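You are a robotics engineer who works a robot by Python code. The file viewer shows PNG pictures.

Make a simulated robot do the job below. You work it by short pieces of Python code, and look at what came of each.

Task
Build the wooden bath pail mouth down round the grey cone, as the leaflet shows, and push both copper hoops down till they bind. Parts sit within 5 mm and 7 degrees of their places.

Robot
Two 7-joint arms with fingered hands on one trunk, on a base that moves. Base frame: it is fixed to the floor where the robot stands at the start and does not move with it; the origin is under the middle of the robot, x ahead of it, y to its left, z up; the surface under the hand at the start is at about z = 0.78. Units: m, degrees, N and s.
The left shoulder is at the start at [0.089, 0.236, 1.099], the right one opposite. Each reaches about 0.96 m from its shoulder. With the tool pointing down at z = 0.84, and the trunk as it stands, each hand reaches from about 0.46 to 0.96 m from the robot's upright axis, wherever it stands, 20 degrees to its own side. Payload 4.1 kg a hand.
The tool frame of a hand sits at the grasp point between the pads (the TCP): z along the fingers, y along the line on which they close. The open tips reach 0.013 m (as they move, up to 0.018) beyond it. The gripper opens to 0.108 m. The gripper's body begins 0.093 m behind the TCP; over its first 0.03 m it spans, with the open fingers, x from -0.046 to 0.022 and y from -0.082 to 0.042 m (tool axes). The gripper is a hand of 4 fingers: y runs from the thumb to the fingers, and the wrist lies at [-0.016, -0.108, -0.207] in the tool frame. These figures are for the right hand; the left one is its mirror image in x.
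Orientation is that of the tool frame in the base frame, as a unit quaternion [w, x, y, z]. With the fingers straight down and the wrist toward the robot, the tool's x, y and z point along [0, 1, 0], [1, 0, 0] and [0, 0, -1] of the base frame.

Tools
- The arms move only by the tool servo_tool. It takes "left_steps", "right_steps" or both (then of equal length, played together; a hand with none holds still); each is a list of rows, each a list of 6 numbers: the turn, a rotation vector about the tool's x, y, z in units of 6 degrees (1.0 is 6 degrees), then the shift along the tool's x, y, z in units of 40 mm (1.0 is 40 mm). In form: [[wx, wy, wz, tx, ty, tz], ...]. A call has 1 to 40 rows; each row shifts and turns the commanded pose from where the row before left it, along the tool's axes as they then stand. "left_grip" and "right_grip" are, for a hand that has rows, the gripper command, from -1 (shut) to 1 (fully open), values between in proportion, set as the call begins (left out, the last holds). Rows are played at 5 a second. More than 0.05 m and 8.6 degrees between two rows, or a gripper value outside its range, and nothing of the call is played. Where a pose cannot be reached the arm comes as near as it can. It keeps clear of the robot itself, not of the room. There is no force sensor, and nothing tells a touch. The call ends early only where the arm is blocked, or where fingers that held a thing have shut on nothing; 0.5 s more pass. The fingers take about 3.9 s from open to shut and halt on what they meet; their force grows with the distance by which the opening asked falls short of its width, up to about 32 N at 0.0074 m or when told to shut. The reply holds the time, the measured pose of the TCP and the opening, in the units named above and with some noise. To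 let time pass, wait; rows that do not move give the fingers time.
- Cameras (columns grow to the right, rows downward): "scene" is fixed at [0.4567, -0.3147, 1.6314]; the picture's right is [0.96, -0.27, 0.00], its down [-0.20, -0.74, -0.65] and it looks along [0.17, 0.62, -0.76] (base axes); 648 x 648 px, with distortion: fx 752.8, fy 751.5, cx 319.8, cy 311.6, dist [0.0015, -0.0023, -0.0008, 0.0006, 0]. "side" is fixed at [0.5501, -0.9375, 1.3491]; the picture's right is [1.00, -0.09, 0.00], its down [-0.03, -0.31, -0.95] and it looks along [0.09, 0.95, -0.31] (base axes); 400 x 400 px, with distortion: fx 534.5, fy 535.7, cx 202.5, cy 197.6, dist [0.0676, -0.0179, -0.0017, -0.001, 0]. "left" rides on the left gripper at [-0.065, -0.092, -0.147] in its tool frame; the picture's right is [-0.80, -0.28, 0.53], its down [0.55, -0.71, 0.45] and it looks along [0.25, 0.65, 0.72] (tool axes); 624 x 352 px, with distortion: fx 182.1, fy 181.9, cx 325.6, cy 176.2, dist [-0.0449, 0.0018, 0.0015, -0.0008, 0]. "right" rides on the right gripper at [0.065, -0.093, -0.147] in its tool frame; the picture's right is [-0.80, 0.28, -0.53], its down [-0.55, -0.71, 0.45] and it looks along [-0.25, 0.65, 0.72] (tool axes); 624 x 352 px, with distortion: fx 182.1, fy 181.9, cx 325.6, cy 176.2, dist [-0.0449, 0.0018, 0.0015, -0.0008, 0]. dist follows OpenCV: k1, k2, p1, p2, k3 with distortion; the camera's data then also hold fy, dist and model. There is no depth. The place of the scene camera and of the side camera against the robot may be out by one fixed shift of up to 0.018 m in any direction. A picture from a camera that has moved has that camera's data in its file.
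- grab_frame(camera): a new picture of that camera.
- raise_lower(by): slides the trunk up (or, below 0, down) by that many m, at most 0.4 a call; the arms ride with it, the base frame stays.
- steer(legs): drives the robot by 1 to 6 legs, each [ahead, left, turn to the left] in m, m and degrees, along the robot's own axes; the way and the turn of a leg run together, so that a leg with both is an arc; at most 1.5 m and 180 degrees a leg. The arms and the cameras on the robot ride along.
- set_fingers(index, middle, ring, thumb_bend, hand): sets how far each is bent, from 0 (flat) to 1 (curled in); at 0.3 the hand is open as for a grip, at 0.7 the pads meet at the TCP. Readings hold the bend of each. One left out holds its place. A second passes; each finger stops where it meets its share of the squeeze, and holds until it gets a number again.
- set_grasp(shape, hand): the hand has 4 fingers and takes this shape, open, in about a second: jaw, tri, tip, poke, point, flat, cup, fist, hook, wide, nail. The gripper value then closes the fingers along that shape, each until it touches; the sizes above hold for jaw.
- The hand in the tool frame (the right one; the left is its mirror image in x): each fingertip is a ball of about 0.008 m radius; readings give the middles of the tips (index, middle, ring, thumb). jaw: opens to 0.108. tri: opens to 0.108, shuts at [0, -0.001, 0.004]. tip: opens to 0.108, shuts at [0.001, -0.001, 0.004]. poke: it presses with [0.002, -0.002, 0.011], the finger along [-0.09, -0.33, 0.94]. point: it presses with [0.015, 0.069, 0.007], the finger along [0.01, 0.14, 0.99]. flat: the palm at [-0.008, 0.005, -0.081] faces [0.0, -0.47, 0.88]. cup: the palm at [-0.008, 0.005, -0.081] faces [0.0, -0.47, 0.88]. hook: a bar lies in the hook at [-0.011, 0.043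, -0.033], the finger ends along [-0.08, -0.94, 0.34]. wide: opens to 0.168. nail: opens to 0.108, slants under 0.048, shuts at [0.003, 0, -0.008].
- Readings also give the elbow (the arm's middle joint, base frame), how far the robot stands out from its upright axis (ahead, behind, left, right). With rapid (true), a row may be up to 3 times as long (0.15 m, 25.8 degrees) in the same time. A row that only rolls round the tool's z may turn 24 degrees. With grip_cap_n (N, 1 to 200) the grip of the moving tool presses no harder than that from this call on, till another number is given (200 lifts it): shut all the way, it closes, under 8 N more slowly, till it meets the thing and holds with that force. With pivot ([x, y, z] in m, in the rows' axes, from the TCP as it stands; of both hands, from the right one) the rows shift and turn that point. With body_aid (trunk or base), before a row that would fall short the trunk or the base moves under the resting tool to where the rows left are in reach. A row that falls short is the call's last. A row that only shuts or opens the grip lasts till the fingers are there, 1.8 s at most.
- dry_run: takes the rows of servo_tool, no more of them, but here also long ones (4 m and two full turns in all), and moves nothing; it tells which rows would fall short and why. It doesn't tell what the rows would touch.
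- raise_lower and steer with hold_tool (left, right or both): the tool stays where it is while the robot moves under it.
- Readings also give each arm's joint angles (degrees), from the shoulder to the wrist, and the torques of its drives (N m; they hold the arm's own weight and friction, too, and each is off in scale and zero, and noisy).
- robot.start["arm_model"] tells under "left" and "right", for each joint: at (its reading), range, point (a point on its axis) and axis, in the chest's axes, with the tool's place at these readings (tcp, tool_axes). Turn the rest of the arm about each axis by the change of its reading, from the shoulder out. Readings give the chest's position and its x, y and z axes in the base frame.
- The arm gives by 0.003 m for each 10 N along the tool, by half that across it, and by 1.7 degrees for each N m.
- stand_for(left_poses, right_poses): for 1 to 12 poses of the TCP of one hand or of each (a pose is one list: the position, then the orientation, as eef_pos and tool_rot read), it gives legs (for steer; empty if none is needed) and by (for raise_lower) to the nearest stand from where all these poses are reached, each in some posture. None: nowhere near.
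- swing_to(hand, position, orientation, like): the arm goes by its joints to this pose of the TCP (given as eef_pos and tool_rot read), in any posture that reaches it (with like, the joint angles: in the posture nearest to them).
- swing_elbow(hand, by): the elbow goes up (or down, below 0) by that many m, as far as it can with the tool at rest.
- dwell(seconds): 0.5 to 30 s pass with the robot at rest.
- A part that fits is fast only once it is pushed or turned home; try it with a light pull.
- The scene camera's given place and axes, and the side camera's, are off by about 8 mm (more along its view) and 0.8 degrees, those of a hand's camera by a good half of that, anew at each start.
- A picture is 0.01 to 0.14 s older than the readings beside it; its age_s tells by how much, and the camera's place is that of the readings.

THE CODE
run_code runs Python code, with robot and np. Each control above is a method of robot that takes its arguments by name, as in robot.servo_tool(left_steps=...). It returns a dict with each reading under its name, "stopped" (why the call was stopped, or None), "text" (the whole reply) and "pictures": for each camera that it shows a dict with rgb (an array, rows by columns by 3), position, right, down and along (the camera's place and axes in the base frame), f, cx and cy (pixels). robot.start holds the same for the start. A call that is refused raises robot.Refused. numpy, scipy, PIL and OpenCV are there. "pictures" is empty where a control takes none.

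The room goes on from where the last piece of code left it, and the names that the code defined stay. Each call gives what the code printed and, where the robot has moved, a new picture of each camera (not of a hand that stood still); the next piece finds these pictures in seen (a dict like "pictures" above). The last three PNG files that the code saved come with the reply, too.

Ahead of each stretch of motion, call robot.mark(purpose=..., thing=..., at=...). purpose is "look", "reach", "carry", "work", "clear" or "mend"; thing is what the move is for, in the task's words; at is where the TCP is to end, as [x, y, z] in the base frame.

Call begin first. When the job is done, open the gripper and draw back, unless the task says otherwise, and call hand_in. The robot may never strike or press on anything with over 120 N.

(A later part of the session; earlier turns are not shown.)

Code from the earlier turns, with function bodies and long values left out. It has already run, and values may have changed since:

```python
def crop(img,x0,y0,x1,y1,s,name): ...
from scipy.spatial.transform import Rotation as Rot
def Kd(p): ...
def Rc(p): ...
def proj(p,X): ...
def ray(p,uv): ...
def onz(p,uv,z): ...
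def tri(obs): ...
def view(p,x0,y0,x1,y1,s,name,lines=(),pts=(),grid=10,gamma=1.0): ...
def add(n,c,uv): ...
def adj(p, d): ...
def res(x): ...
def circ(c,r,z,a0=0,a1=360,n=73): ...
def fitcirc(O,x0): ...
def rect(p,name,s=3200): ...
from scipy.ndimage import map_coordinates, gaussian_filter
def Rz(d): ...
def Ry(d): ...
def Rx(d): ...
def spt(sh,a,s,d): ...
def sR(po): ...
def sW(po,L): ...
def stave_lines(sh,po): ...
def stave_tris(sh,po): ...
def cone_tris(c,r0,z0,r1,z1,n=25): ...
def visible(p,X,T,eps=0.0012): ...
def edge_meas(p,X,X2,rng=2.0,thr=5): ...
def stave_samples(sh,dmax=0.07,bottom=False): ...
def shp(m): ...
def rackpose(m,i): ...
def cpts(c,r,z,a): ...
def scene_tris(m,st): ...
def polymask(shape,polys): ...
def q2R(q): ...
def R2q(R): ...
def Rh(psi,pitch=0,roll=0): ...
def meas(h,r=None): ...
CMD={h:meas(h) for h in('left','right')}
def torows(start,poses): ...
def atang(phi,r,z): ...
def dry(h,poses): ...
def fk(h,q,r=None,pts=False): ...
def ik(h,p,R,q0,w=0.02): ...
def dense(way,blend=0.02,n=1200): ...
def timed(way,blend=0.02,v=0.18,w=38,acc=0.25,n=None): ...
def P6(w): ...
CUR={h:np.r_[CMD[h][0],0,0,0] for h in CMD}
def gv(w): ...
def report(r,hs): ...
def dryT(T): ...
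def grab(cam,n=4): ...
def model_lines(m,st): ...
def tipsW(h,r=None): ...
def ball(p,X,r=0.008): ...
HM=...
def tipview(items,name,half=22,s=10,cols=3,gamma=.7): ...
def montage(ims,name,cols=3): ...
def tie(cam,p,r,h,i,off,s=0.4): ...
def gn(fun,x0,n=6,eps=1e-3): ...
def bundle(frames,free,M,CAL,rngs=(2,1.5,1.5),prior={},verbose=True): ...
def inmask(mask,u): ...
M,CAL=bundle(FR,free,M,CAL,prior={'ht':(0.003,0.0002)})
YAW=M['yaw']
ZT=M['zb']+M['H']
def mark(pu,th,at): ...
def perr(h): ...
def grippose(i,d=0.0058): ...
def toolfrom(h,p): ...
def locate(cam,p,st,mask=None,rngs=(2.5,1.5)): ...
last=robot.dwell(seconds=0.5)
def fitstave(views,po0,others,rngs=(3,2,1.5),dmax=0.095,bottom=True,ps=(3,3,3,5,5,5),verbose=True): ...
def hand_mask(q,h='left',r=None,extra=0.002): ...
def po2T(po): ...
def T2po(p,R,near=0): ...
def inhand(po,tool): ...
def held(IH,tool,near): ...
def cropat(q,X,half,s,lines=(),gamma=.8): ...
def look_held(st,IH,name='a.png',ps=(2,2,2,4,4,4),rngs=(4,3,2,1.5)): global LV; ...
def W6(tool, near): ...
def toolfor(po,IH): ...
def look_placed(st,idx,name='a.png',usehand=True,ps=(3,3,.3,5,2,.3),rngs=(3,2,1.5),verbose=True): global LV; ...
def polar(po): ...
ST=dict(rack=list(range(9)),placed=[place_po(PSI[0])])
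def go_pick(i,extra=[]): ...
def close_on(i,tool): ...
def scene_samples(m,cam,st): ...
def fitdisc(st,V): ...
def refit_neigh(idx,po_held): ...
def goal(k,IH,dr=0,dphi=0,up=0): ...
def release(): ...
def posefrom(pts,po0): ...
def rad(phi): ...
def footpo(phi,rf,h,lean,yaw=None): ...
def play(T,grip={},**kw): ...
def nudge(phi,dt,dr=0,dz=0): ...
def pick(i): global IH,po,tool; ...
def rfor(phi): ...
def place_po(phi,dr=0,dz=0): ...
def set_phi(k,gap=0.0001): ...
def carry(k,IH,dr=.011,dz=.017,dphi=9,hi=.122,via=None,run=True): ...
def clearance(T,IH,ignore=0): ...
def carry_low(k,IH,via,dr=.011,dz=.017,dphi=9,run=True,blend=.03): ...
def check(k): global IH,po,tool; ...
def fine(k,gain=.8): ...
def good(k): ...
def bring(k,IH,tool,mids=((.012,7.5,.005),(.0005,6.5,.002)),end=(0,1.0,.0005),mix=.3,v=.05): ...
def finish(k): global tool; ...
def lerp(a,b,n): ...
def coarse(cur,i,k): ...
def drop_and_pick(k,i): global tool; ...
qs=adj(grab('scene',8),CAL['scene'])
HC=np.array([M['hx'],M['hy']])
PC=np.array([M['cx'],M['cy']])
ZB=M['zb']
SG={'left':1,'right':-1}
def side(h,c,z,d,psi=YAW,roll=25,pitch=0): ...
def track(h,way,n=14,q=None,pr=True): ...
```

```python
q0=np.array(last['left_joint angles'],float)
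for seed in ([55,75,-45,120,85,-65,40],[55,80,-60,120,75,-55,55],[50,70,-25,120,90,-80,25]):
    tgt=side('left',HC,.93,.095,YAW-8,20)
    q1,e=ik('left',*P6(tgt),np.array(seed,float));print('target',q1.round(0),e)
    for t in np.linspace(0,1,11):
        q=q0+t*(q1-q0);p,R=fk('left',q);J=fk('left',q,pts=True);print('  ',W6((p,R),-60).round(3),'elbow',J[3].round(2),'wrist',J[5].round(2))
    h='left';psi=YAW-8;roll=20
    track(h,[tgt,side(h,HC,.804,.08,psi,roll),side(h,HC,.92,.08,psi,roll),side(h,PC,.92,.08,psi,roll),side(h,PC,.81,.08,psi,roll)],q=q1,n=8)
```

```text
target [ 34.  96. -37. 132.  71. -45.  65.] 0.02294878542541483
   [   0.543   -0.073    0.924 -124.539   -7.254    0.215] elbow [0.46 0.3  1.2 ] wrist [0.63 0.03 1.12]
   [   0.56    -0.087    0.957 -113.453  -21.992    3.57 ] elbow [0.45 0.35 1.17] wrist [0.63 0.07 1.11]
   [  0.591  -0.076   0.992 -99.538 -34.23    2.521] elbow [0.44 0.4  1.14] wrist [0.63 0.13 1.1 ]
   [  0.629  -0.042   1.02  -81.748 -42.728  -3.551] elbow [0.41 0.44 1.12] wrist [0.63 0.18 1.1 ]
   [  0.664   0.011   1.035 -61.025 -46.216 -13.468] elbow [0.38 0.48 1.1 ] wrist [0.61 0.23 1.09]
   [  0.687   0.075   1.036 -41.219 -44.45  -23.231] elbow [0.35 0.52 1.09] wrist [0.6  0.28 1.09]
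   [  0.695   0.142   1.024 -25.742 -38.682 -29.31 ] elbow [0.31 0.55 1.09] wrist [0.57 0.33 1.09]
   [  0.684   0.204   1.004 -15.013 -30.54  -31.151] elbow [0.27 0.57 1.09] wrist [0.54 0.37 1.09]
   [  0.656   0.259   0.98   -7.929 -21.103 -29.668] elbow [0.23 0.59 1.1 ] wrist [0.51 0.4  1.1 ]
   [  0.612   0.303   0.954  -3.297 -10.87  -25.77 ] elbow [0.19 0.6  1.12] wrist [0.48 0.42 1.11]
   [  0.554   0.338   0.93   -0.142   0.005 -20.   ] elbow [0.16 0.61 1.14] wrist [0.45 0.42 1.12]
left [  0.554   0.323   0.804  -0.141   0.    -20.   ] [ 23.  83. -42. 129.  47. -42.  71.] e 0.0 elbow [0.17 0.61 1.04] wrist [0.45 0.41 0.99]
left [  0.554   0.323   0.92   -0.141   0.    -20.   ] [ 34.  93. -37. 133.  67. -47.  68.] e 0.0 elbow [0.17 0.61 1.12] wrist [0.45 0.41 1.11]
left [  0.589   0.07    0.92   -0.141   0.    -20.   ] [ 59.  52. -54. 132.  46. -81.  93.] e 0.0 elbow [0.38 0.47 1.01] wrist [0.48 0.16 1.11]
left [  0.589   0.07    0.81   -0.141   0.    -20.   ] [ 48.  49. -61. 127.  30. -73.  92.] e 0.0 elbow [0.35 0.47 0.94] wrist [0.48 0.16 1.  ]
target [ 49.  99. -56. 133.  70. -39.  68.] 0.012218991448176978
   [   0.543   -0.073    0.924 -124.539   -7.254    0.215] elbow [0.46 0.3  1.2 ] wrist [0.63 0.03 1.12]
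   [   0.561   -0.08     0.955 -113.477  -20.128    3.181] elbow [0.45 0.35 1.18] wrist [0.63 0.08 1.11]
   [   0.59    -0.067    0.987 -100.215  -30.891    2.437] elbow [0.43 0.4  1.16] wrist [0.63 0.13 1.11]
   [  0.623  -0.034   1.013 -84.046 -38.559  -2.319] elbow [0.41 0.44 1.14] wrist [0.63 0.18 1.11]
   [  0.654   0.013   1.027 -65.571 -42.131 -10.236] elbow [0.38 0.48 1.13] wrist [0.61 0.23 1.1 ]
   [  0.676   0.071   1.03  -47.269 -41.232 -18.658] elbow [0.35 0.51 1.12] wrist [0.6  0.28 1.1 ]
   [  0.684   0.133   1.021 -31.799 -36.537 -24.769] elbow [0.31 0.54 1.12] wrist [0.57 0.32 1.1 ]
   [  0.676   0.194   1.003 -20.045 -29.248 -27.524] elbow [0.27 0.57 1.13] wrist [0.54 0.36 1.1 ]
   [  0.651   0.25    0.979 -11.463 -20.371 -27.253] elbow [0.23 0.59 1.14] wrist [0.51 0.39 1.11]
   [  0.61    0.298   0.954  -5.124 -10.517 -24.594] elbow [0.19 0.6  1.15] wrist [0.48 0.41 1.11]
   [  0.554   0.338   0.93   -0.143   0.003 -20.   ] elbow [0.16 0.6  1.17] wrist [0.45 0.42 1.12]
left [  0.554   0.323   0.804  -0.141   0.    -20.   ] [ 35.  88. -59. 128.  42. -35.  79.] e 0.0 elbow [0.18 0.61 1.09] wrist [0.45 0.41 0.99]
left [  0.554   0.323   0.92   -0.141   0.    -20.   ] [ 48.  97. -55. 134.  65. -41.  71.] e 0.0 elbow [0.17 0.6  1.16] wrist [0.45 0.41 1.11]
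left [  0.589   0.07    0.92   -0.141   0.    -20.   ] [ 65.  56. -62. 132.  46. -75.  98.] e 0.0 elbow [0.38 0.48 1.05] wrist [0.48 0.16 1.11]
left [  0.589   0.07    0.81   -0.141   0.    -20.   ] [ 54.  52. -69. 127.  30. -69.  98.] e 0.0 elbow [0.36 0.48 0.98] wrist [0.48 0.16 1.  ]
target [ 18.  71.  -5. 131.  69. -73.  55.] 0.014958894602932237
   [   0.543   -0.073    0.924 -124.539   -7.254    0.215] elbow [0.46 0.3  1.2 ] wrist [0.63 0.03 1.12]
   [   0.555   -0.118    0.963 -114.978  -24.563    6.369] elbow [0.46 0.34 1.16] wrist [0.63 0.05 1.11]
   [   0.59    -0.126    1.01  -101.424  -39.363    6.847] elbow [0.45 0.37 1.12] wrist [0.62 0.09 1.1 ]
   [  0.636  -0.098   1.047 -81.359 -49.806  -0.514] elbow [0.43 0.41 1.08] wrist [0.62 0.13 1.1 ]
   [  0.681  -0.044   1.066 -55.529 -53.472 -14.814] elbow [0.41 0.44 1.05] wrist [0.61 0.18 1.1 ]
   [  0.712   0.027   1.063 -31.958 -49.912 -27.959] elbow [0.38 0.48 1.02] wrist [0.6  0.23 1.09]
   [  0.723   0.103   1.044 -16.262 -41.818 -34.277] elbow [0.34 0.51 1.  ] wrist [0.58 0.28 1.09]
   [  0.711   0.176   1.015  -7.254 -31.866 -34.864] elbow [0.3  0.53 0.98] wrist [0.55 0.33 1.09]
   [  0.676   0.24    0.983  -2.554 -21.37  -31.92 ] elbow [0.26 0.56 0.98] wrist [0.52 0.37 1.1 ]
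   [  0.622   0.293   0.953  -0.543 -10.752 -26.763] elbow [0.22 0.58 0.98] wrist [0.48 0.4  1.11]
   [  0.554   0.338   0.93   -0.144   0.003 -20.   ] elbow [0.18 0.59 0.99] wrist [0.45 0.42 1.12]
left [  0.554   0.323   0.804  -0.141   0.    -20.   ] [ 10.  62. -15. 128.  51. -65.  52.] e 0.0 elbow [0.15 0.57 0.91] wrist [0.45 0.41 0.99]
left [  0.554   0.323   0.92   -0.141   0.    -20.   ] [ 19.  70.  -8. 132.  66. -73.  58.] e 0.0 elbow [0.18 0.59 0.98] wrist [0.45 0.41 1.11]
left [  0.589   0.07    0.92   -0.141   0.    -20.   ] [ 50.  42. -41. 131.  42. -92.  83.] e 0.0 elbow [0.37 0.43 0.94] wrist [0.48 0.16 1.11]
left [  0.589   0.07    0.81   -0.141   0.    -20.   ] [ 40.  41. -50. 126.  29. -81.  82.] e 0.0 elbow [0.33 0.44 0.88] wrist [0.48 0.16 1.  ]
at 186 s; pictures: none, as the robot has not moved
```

```python
c=CUR['left'].copy();e=c+[0.004,0.004,.055,6,-4,0]
mark('clear','stave',e);r=play({'left':timed([c,e])},grip_cap_n=200)
tgt=np.r_[np.r_[HC,.935]+.097*rad(95),13,0,-20.]
mark('reach','wide copper hoop',tgt)
last=robot.set_grasp(shape='tip',hand='left');print(last['left_fingertips'],last['left_bend'])
q1,e_=ik('left',*P6(tgt),np.array([40,85,-40,132,65,-55,70.]));print(q1.round(0),e_)
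q0=np.array(last['left_joint angles'],float)
Pth=np.array([fk('left',q0+t*(q1-q0))[0] for t in np.linspace(0,1,11)]);print(Pth.round(3))
assert Pth[:,2].min()>.925 and Pth[:,0].max()<.74 and e_<.5
r=robot.swing_to(hand='left',position=[float(v) for v in tgt[:3]],orientation=[float(v) for v in R2q(P6(tgt)[1])],like=[float(v) for v in q1]);last=r
CUR['left']=tgt.copy();CMD['left']=P6(tgt);report(r,['left'])
```

```text
left pos [ 0.5501 -0.0683  0.9768] err mm [-1.4 -2.3  1.7] rot err [-0.13  0.09  0.16] w 0.0169 q [102.4, 41.1, -103.4, 83.1, -14.3, 56.5, 90.0]
   tips [[-0.0084, 0.016, 0.0051], [0.01, 0.0163, 0.0048], [0.0266, -0.008, -0.0596], [0.0011, -0.0186, 0.0028]] bend [0.63, 0.63, 0.95, 0.64] tq [24.24, 7.5, 9.74, -3.19, 1.31, 0.02, 0.07]
clock 187.1 stopped None chest [0.0038, -0.0016, 1.0878]
[[-0.0009, 0.0598, 0.0029], [0.0104, -0.0046, -0.0469], [0.0266, -0.008, -0.0596], [0.0071, -0.0601, 0.0013]] [0.31, 0.91, 0.95, 0.33]
[ 31.  96. -35. 137.  58. -52.  86.] 0.011612002797798601
[[ 0.547 -0.069  0.979]
 [ 0.563 -0.076  1.005]
 [ 0.59  -0.062  1.032]
 [ 0.622 -0.028  1.052]
 [ 0.651  0.022  1.06 ]
 [ 0.67   0.08   1.056]
 [ 0.676  0.142  1.041]
 [ 0.666  0.201  1.018]
 [ 0.64   0.255  0.991]
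 [ 0.599  0.301  0.962]
 [ 0.545  0.34   0.935]]
left pos [0.5453 0.3407 0.9341] err mm [ 0.2  1.1 -0.9] rot err [ 0.04 -0.33  0.08] w 0.0988 q [30.0, 96.2, -33.8, 138.0, 57.5, -52.7, 86.9]
   tips [[-0.0003, 0.0606, 0.0027], [0.01, -0.0043, -0.052], [0.0266, -0.008, -0.0596], [0.0077, -0.0609, 0.0016]] bend [0.31, 0.93, 0.95, 0.33] tq [11.52, 15.15, 9.64, -0.7, -1.28, 0.41, 0.03]
clock 191.0 stopped None chest [0.0014, 0.0001, 1.0863]
at 191 s; pictures: scene, left, side
```

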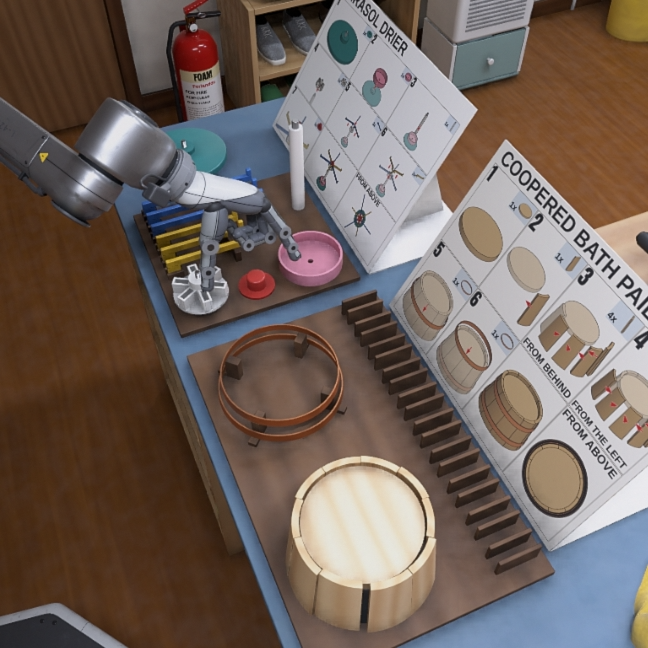

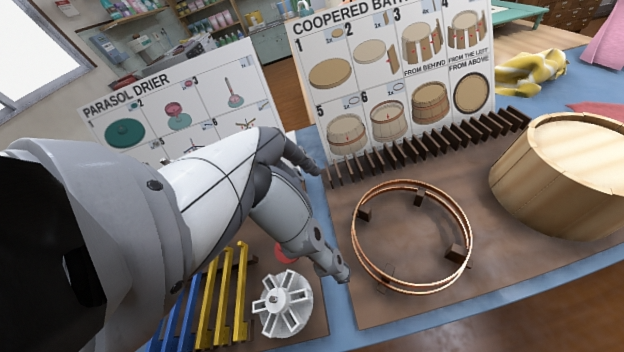

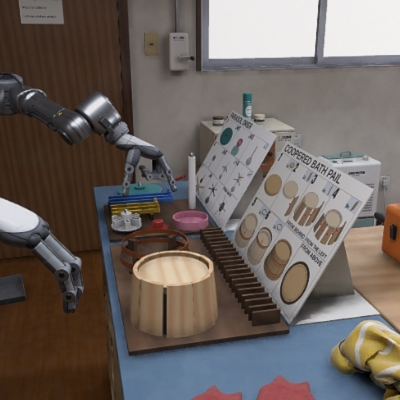

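```python
qs=adj(grab('scene',8),CAL['scene']);qd=adj(grab('side',8),CAL['side']);GL=grab('left',8)
ST['cone']=False
ql,E=locate('left',GL,ST,HM['left']);print(E)
REF=dict(scene=qs,side=qd,left=ql,GL=GL,last=last)
V=[(qs,None),(qd,None),(ql,HM['left'])]
for i in range(10):
    o=dict(ST,placed=[p for j,p in enumerate(ST['placed']) if j!=i]);p0=ST['placed'][i].copy();p0[2]=ZT;p0[4:]=0
    ST['placed'][i]=fitstave(V[:2],p0,scene_tris(M,o),rngs=(2,1.5),ps=(2,2,.3,3,1,.3),verbose=False);print(i,polar(ST['placed'][i]))
c=np.r_[HC,.82]
L=[circ(HC,M['r1'],M['z1']),circ(HC,M['r2'],M['z2'])]
montage([cropat(ql,c,75,4.6),cropat(qd,c,42,8.2),cropat(qs,np.r_[PC,.85],95,3.63),cropat(qs,meas('left')[0]+[0,0,.04],65,5.3)],'a.png',cols=2)
```

```text
[ 0.156  -0.1085  0.3224 -0.0801 -0.0068 -0.0009]
0 {'top': (71.9, -85.13), 'foot': (81.3, -85.02), 'yaw,lean,side': (-84.63, -0.02, 0.04), 'dz': 0.0}
1 {'top': (72.6, -49.47), 'foot': (82.3, -49.69), 'yaw,lean,side': (-52.27, -0.17, 0.09), 'dz': -0.0}
2 {'top': (70.7, -13.87), 'foot': (80.1, -13.86), 'yaw,lean,side': (-13.94, -0.04, 0.02), 'dz': -0.1}
3 {'top': (72.4, 21.95), 'foot': (82.1, 21.83), 'yaw,lean,side': (20.94, -0.19, 0.01), 'dz': 0.1}
4 {'top': (71.9, 58.19), 'foot': (81.1, 57.92), 'yaw,lean,side': (55.7, 0.09, 0.01), 'dz': 0.1}
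5 {'top': (72.5, 93.03), 'foot': (81.7, 92.82), 'yaw,lean,side': (91.17, 0.12, -0.0), 'dz': 0.1}
6 {'top': (74.3, -232.22), 'foot': (84.5, -232.52), 'yaw,lean,side': (-234.65, -0.46, -0.01), 'dz': 0.1}
7 {'top': (74.0, -196.38), 'foot': (84.0, -196.6), 'yaw,lean,side': (-198.16, -0.34, -0.01), 'dz': -0.0}
8 {'top': (74.7, -160.76), 'foot': (84.0, -160.87), 'yaw,lean,side': (-161.57, 0.01, -0.02), 'dz': 0.0}
9 {'top': (71.1, -127.38), 'foot': (80.5, -127.03), 'yaw,lean,side': (-124.42, -0.0, 0.0), 'dz': 0.1}
at 197 s; pictures: a.png
```

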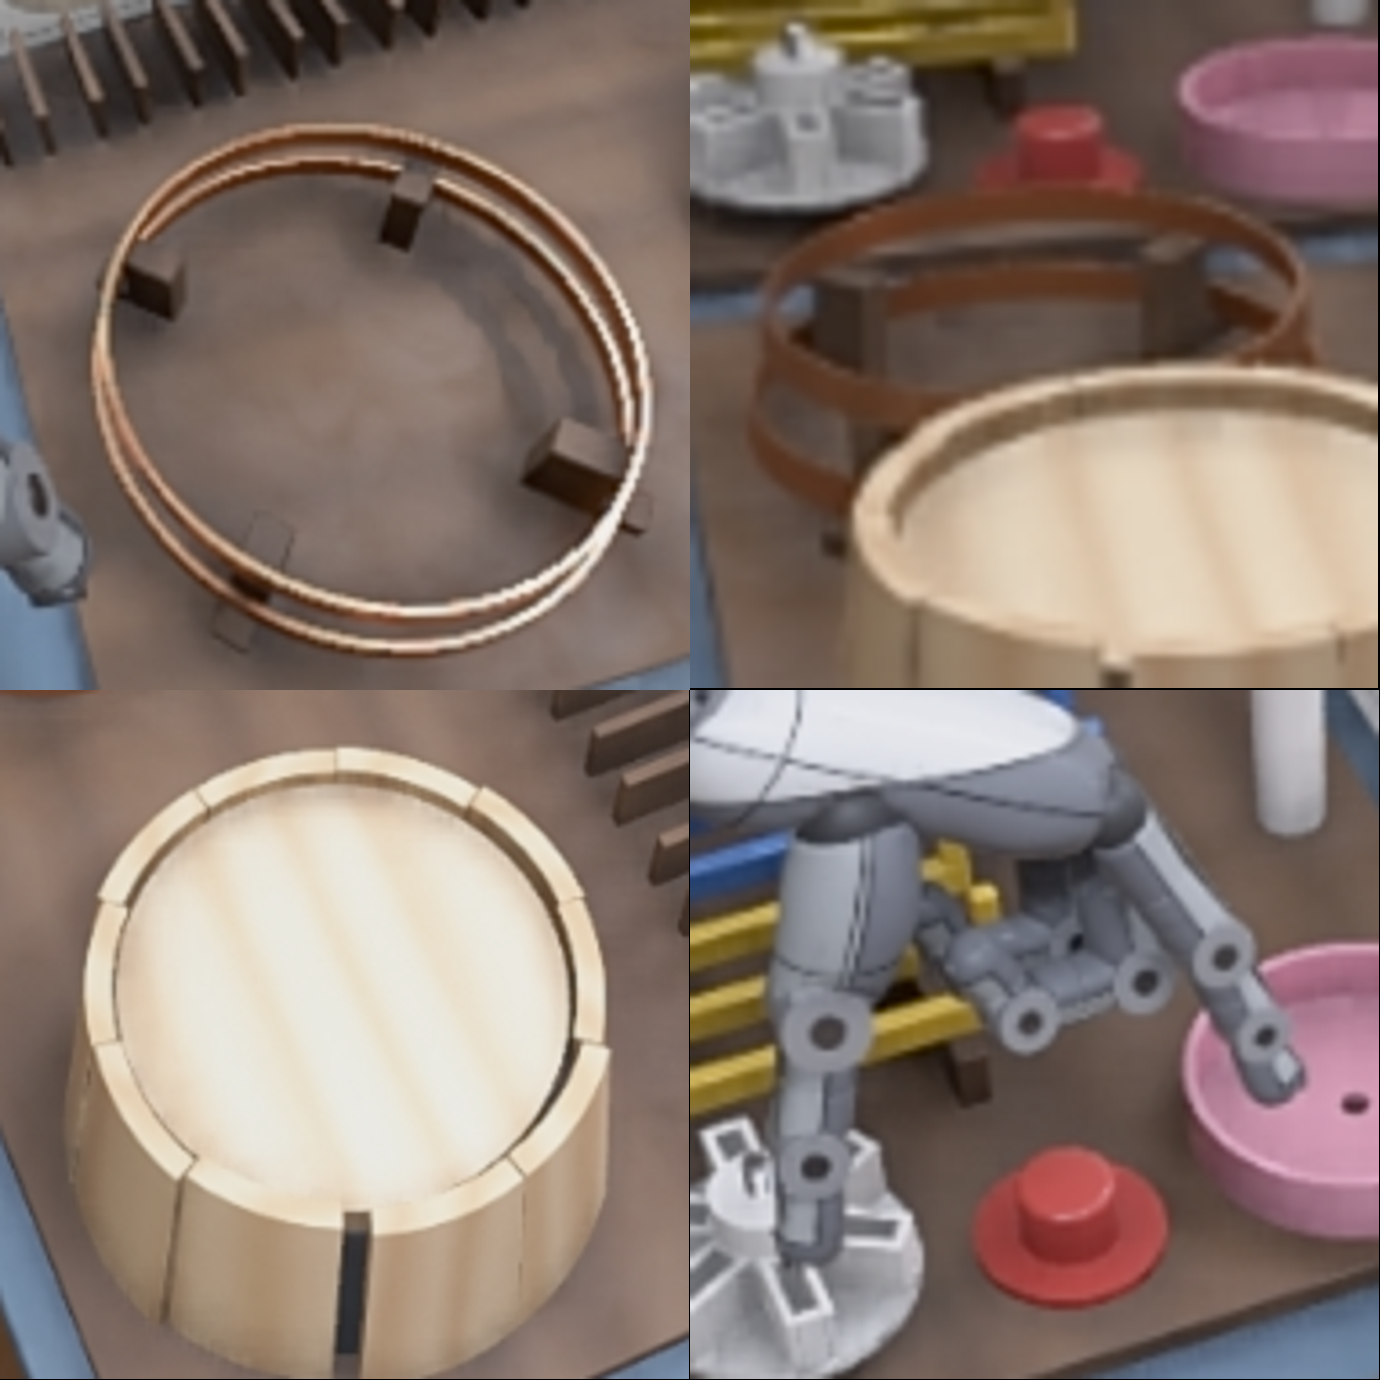

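```python
from scipy.ndimage import spline_filter
from scipy.spatial import cKDTree
def ridge_meas(p,X,X2,rng=2.,thr=4):
    u=proj(p,X);t=proj(p,X2)-u;t/=np.linalg.norm(t,axis=1,keepdims=True)+1e-12;n=np.c_[t[:,1],-t[:,0]]
    if 'lum' not in p:
        im=p.get('rgbf',p['rgb']).astype(float);p['lum']=spline_filter(gaussian_filter(.7*im[...,0]+.3*im[...,1],.6))
    st=.125;ss=np.arange(-rng-1-st,rng+1+1.5*st,st);w=np.array([-1,-.5,0,.5,1])
    pts=u[:,None,None]+ss[None,:,None,None]*n[:,None,None]+w[None,None,:,None]*t[:,None,None]
    pr=map_coordinates(p['lum'],[pts[...,1],pts[...,0]],order=3,prefilter=False,mode='nearest').mean(2)
    g=2*pr[:,8:-8]-pr[:,:-16]-pr[:,16:];s2=ss[8:-8]
    pk=np.zeros_like(g,bool);pk[:,1:-1]=(g[:,1:-1]>=g[:,2:])&(g[:,1:-1]>=g[:,:-2])
    sco=np.where(pk,g*np.exp(-.5*(s2/(rng*.7))**2),0);i=sco.argmax(1);k=np.arange(len(u));ok=(sco[k,i]>0)&(g[k,i]>thr)
    Hh,Ww=p['rgb'].shape[:2];cz=(X-p['position'])@Rc(p).T
    ok&=(u[:,0]>4)&(u[:,0]<Ww-5)&(u[:,1]>4)&(u[:,1]<Hh-5)&(cz[:,2]>.02)&(np.hypot(cz[:,0],cz[:,1])<2.6*cz[:,2])
    return u+s2[i][:,None]*n,n,ok,g[k,i]
def hpts(hp,an,dr=0,dz=0):
    # hp=[x,y,ztop,rmid,slope x,slope y]
    a=np.radians(an);r=hp[3]+dr;P=np.c_[r*np.cos(a),r*np.sin(a),np.full(len(a),dz)]
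    return P@Rot.from_rotvec([hp[5],-hp[4],0]).as_matrix().T+hp[:3]
AN=np.arange(0,360,2.);ANC=np.arange(0,361,4.)
def fithoop(V,hp0,others=(),T=None,ps=(5,5,5,3,.01,.01),rngs=(2.5,1.5,1.),verbose=True):
    sc=np.array([1e-3]*4+[.01745]*2);hp0=np.array(hp0,float);hp=hp0.copy()
    for rng in rngs:
        me=[]
        for q,mk in V:
            A=hpts(hp,AN);u,n,ok,g=ridge_meas(q,A,hpts(hp,AN+.1),rng);ok&=inmask(mk,u)
            if T is not None: ok&=visible(q,A,T)
            for o in others: ok&=cKDTree(proj(q,hpts(o,np.arange(0,360,.5)))).query(proj(q,A))[0]>3.5
            me.append((u[ok],n[ok],ok,.4*np.clip(g[ok]/15,.2,1)))
        def fun(x):
            A=hpts(hp0+x*sc,AN);e=np.concatenate([((proj(q,A)[ok]-u)*n).sum(1)/.3 for (q,_),(u,n,ok,w) in zip(V,me)]);r=np.r_[e,x/ps]
            return r,np.arange(len(r))<len(e),np.r_[np.concatenate([m_[3] for m_ in me]),np.ones(6)]
        x,sd=gn(fun,(hp-hp0)/sc);hp=hp0+x*sc
    if verbose: print('hoop d',x.round(2),'sd',sd.round(2),'n',[len(m_[0]) for m_ in me],'med',round(float(np.median(np.abs(fun(x)[0][:-6]))*.3),2),hp[:4],'tilt',np.degrees(hp[4:]).round(2))
    return hp
HN=np.r_[HC,M['z1']+.001,M['r1'],0,0];HW=np.r_[HC,M['z2']+.001,M['r2'],0,0]
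V=[(qs,None),(ql,HM['left'])]
for i in range(2):
    HN=fithoop(V,HN,[HW]);HW=fithoop(V,HW,[HN])
print('heights over board',HN[2]-ZB,HW[2]-ZB)
def hlines(hp,hh=.010,t=.0025,col=(0,255,0)): return [(hpts(hp,ANC,dr,dz),col) for dr,dz in((t/2,0),(-t/2,0),(t/2+hh*.094,-hh),(-t/2+hh*.094,-hh))]
L=hlines(HN)+hlines(HW,col=(0,200,255))
montage([cropat(ql,c,70,9.5,L)],'a.png');montage([cropat(qs,c,68,10,L)],'b.png');montage([cropat(qd,c,42,14,L)],'c.png')
```

```text
hoop d [-0.01  0.8   2.03 -0.23 -0.    0.  ] sd [0.13 0.13 0.2  0.09 0.01 0.01] n [154, 136] med 0.15 [0.5535 0.2437 0.8385 0.0778] tilt [-0.  0.]
hoop d [-0.03  0.72  2.   -0.2  -0.    0.  ] sd [0.13 0.13 0.22 0.09 0.01 0.01] n [143, 132] med 0.13 [0.5535 0.2436 0.8105 0.0832] tilt [-0.  0.]
hoop d [ 0.01 -0.02  0.03 -0.01 -0.    0.  ] sd [0.13 0.13 0.2  0.09 0.01 0.01] n [151, 134] med 0.14 [0.5535 0.2437 0.8385 0.0778] tilt [-0.  0.]
hoop d [ 0.01  0.01 -0.01 -0.   -0.    0.  ] sd [0.13 0.13 0.22 0.09 0.01 0.01] n [143, 132] med 0.13 [0.5535 0.2436 0.8105 0.0832] tilt [-0.  0.]
heights over board 0.04747167606355274 0.019433192099977736
at 197 s; pictures: a.png, b.png, c.png
```

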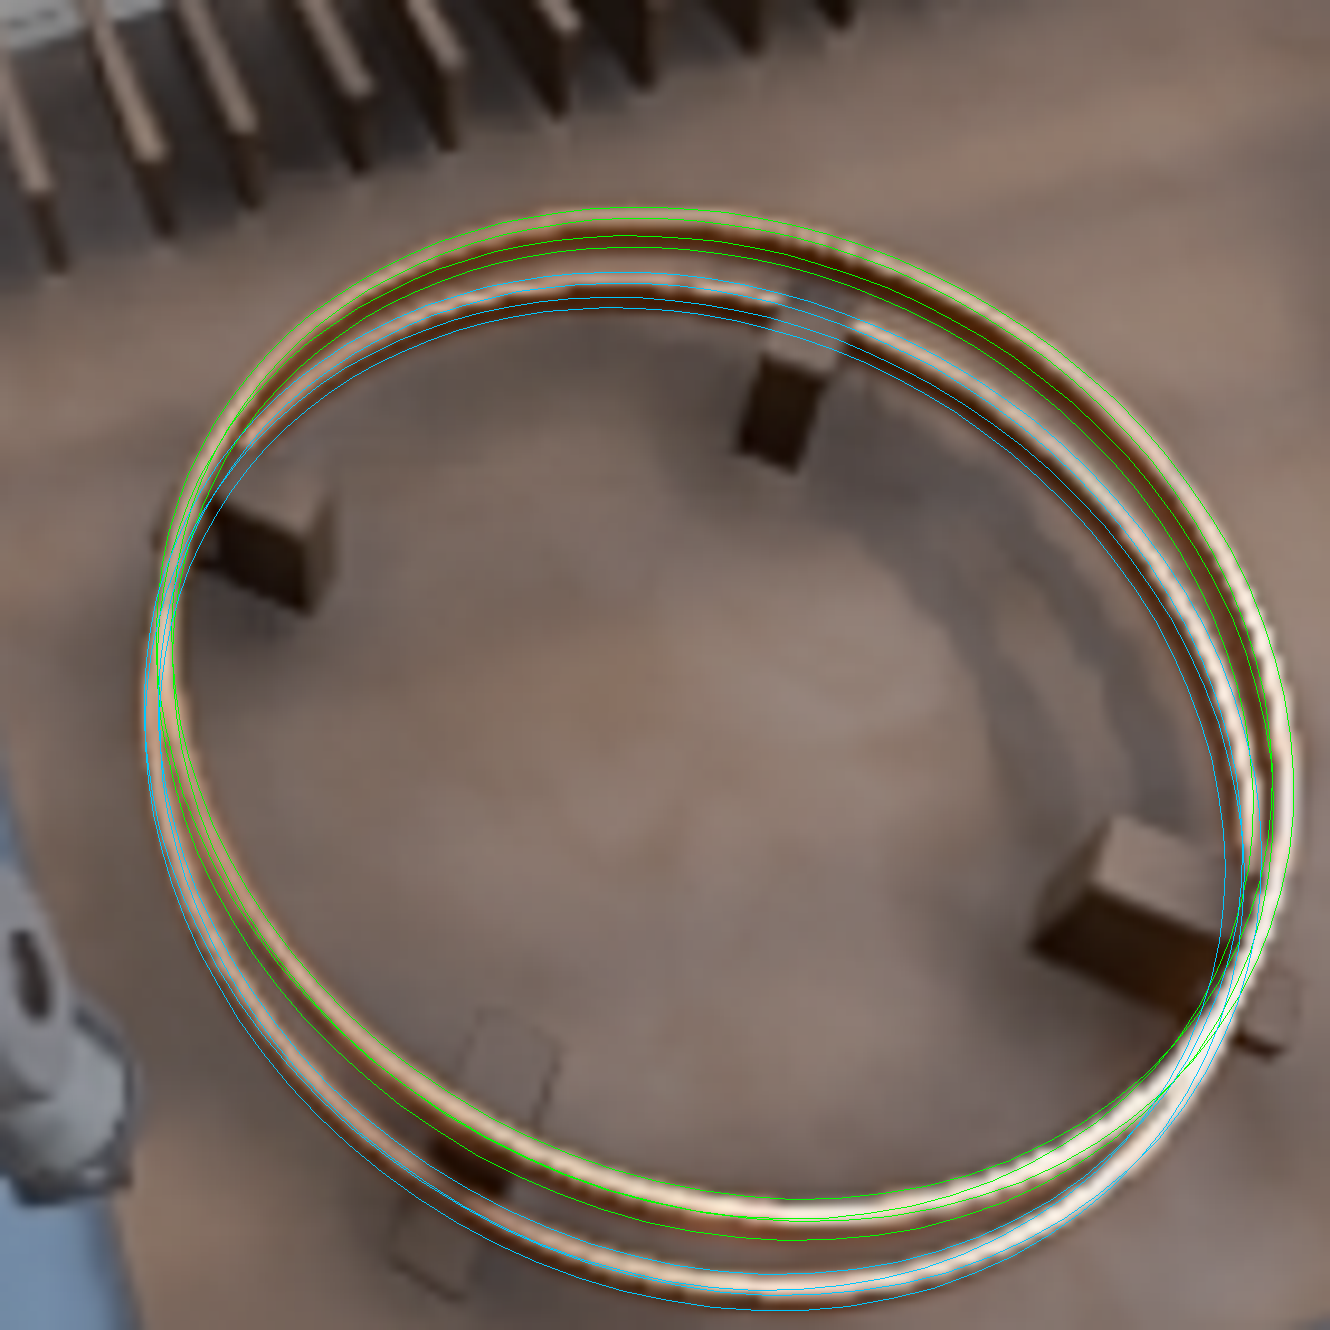

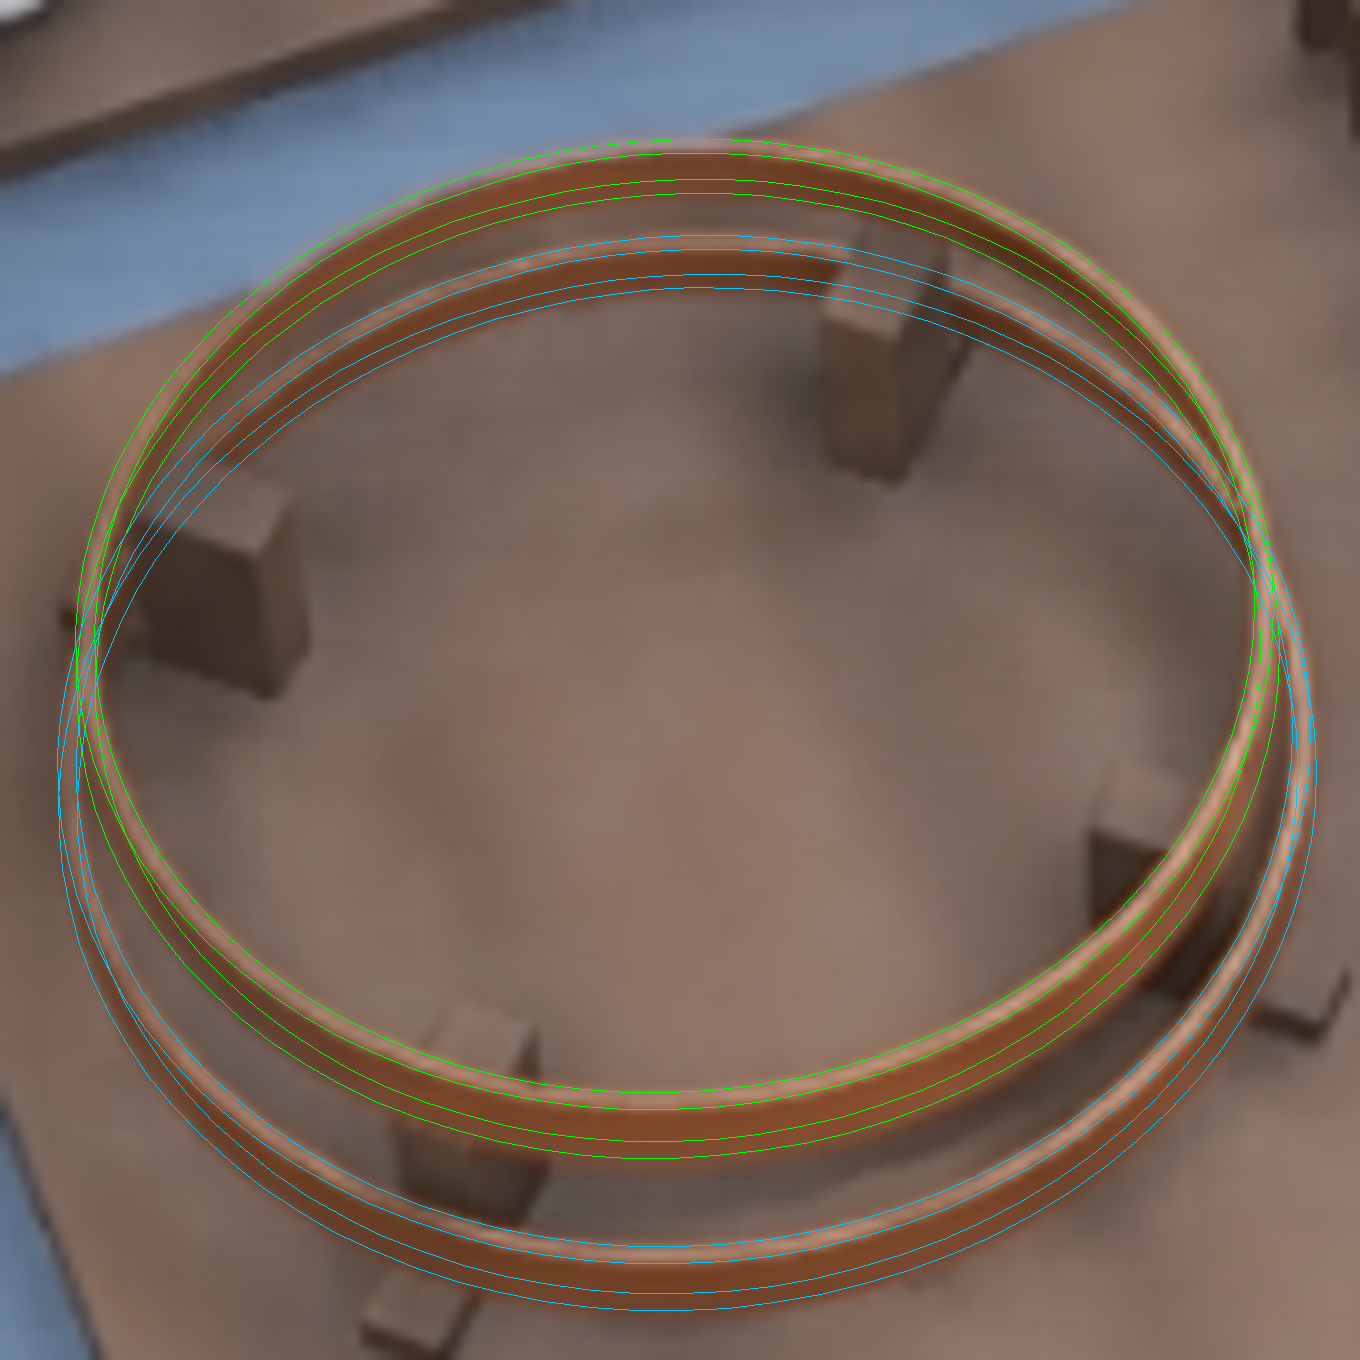

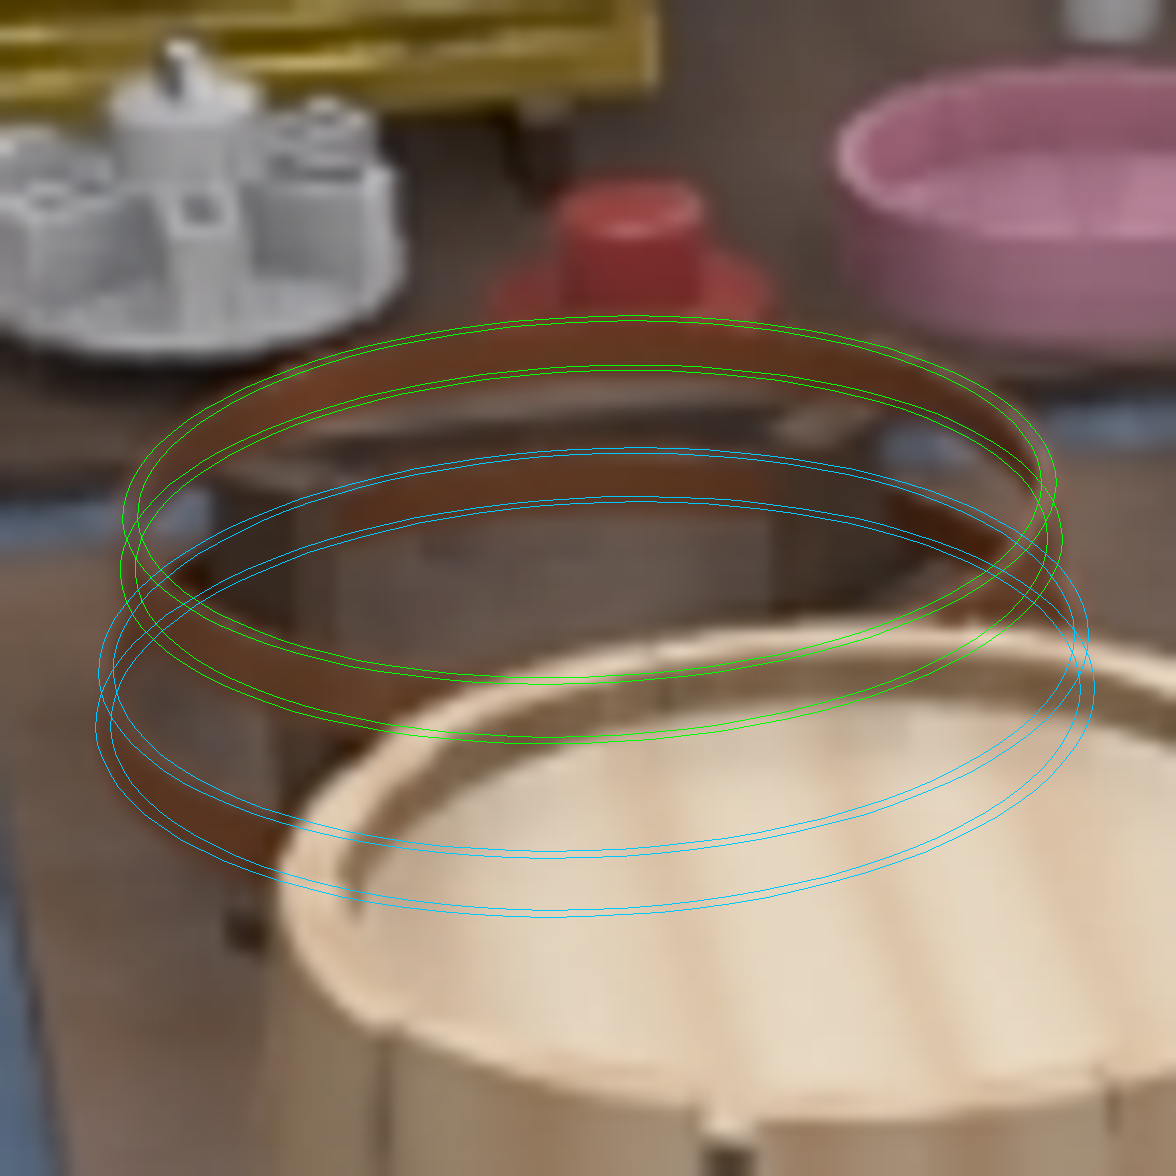

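```python
HC=np.array([0.5535,0.2436]);M['hx'],M['hy']=HC;M['z1']=.838;M['z2']=.810;M['r1']=.0778;M['r2']=.0832;M['hh']=.012;M['ht']=.0025
AL=5.
def vpose(h,c,z,Rt,roll,tp=None,al=None,dd=0):
    """tool pose that puts index and thumb tip centres level, on the circle of radius Rt round c (dd: further out along the grip axis)"""
    al=AL if al is None else al;I,Tm=TP[h] if tp is None else tp
    e2=(I-Tm)/np.linalg.norm(I-Tm);e3=np.array([0,0,1.])-e2*e2[2];e3/=np.linalg.norm(e3);Bt=np.c_[np.cross(e2,e3),e2,e3]
    o=SG[h]*rad(al+90);w2=rad(al);w3=-o*np.sin(np.radians(roll))+np.array([0,0,-1.])*np.cos(np.radians(roll));R=np.c_[np.cross(w2,w3),w2,w3]@Bt.T
    d=np.sqrt(Rt**2-np.sum((I-Tm)**2)/4)+dd
    return W6((np.r_[c,z]+o*d-R@(I+Tm)/2,R),0)
TP={'left':np.array([[-.001,.040,.004],[.004,-.041,.003]]),'right':np.array([[.001,.040,.004],[-.004,-.041,.003]])}
RO={'left':16,'right':14}
def both(ways,**kw):
    n=max(len(timed(w,**kw)) for w in ways.values());return {h:timed(w,n=n,**kw) for h,w in ways.items()}
hov={h:vpose(h,HC,.855,.093,RO[h],dd=.007) for h in SG};print(hov)
T=both({'left':[CUR['left'],hov['left']],'right':[CUR['right'],hov['right']+[0,0,.115,0,0,0],hov['right']]},blend=.04,v=.2)
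t=dryT(T);print(t,len(T['left']));print(T['right'].round(3))
```

```text
{'left': array([  0.5462,   0.3335,   0.8588,   8.5899,   0.2957, -16.0125]), 'right': array([ 0.5619,  0.1539,  0.8588,  1.402 ,  0.1703, 14.0164])}
every row is in reach
left fingertips at the last pose, as now bent (base frame): [[0.606, 0.342, 0.855], [0.539, 0.357, 0.905], [0.532, 0.375, 0.909], [0.485, 0.331, 0.855]]
right fingertips at the last pose, as now bent (base frame): [[0.623, 0.165, 0.857], [0.624, 0.147, 0.853], [0.625, 0.128, 0.852], [0.501, 0.146, 0.855]] 20
[[ 0.392 -0.335  1.019  0.015  0.002  0.153]
 [ 0.397 -0.32   1.018  0.056  0.007  0.558]
 [ 0.405 -0.297  1.016  0.122  0.015  1.215]
 [ 0.416 -0.265  1.013  0.213  0.026  2.126]
 [ 0.429 -0.228  1.01   0.317  0.038  3.165]
 [ 0.442 -0.192  1.006  0.421  0.051  4.205]
 [ 0.454 -0.155  1.003  0.525  0.064  5.244]
 [ 0.467 -0.119  0.999  0.628  0.076  6.283]
 [ 0.48  -0.082  0.996  0.732  0.089  7.323]
 [ 0.493 -0.045  0.992  0.836  0.102  8.362]
 [ 0.505 -0.009  0.989  0.94   0.114  9.402]
 [ 0.518  0.028  0.986  1.044  0.127 10.441]
 [ 0.531  0.065  0.982  1.148  0.139 11.48 ]
 [ 0.544  0.101  0.979  1.252  0.152 12.52 ]
 [ 0.556  0.137  0.971  1.354  0.164 13.533]
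 [ 0.562  0.154  0.938  1.402  0.17  14.012]
 [ 0.562  0.154  0.904  1.402  0.17  14.016]
 [ 0.562  0.154  0.88   1.402  0.17  14.016]
 [ 0.562  0.154  0.864  1.402  0.17  14.016]
 [ 0.562  0.154  0.859  1.402  0.17  14.016]]
at 199 s; pictures: scene, side
```

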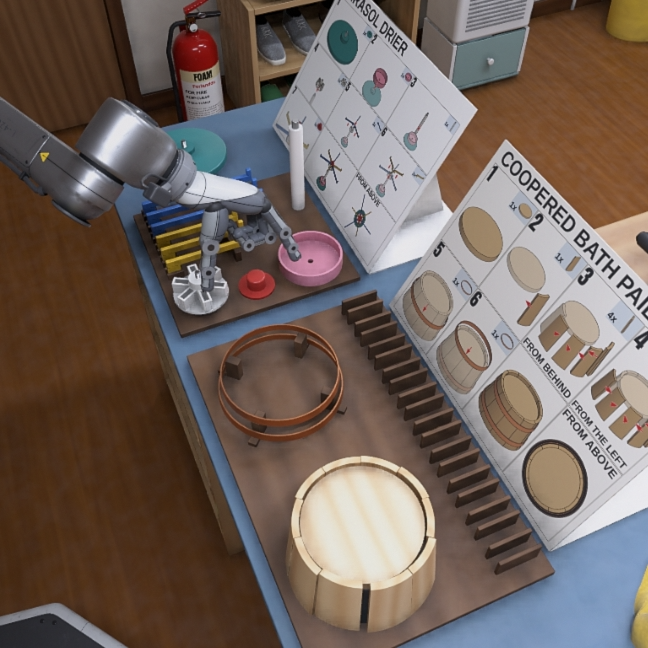

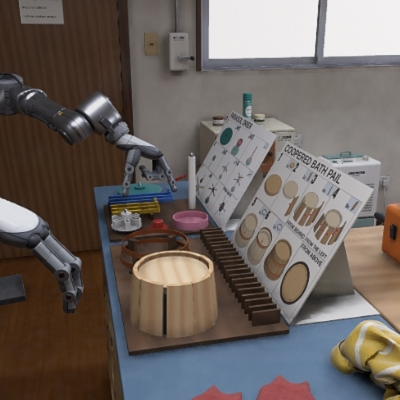

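```python
for Rt,z0,z1 in((.093,.8045,.812),(.0876,.8325,.868)):
    W={h:[hov[h]+[0,0,.115*(h=='right'),0,0,0],hov[h],vpose(h,HC,z0,Rt,RO[h],dd=.007)]+[vpose(h,c_,z_,Rt,RO[h],dd=-.008) for c_,z_ in((HC,z0),(HC,.93),(PC,.93),(PC,z1))] for h in SG}
    print(dryT(W))
```

```text
every row is in reach
left fingertips at the last pose, as now bent (base frame): [[0.643, 0.073, 0.813], [0.575, 0.088, 0.862], [0.569, 0.106, 0.866], [0.521, 0.062, 0.812]]
right fingertips at the last pose, as now bent (base frame): [[0.656, -0.073, 0.814], [0.658, -0.092, 0.81], [0.658, -0.11, 0.809], [0.535, -0.092, 0.812]]
every row is in reach
left fingertips at the last pose, as now bent (base frame): [[0.643, 0.067, 0.869], [0.576, 0.082, 0.918], [0.569, 0.1, 0.922], [0.522, 0.056, 0.868]]
right fingertips at the last pose, as now bent (base frame): [[0.656, -0.067, 0.87], [0.657, -0.086, 0.865], [0.658, -0.104, 0.865], [0.534, -0.086, 0.868]]
at 201 s; pictures: scene, side
```

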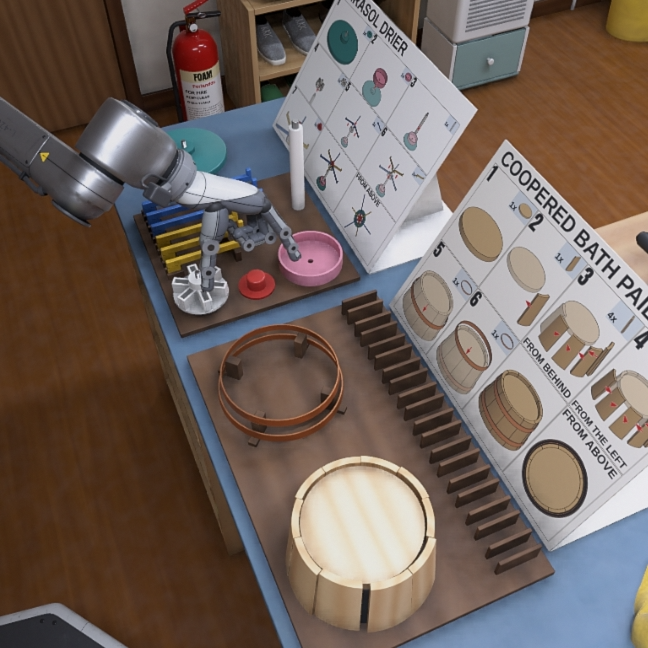

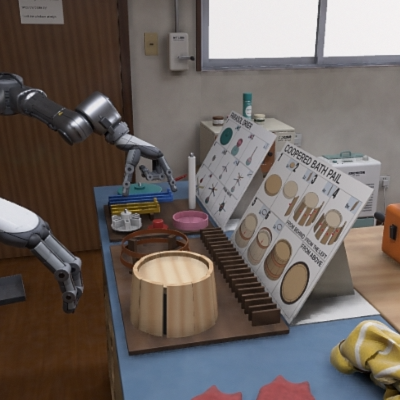

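```python
ZMIN=.80
mark('reach','wide copper hoop',hov['right'])
last=robot.set_grasp(shape='tip',hand='right')
r=play(T,grip={'left':gv(.065),'right':gv(.065)},grip_cap_n=200)
for h in SG: print(h,tipsW(h))
```

```text
left pos [0.5459 0.3342 0.8593] err mm [-0.3  0.7  0.5] rot err [-0.13  0.23 -0.14] w 0.0673 q [27.0, 87.7, -39.5, 135.8, 47.3, -54.5, 82.3]
   tips [[0.0004, 0.0399, 0.0044], [0.01, -0.0043, -0.052], [0.0266, -0.008, -0.0596], [0.0035, -0.041, 0.0028]] bend [0.46, 0.93, 0.95, 0.43] tq [12.55, 14.83, 9.56, 1.01, -1.35, 0.36, 0.05]
right pos [0.5608 0.1542 0.859 ] err mm [-1.1  0.3  0.2] rot err [-0.03 -0.18 -0.01] w 0.0655 q [80.3, 21.5, -65.2, 98.2, -134.1, 84.3, -87.1]
   tips [[-0.0004, 0.0401, 0.0042], [-0.01, -0.0044, -0.0512], [-0.0262, -0.0083, -0.0598], [-0.0034, -0.0399, 0.0034]] bend [0.46, 0.93, 0.95, 0.45] tq [15.5, 6.17, 10.42, -0.32, 0.07, -0.51, 0.11]
clock 207.3 stopped None chest [0.004, 0.002, 1.0881]
left [[0.5854 0.3392 0.8546]
 [0.5386 0.3574 0.9065]
 [0.5323 0.3747 0.9093]
 [0.5049 0.3307 0.856 ]]
right [[0.6009 0.1558 0.8548]
 [0.5569 0.132  0.9063]
 [0.5535 0.1141 0.9107]
 [0.521  0.1508 0.8549]]
at 207 s; pictures: scene, right, left, side
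```

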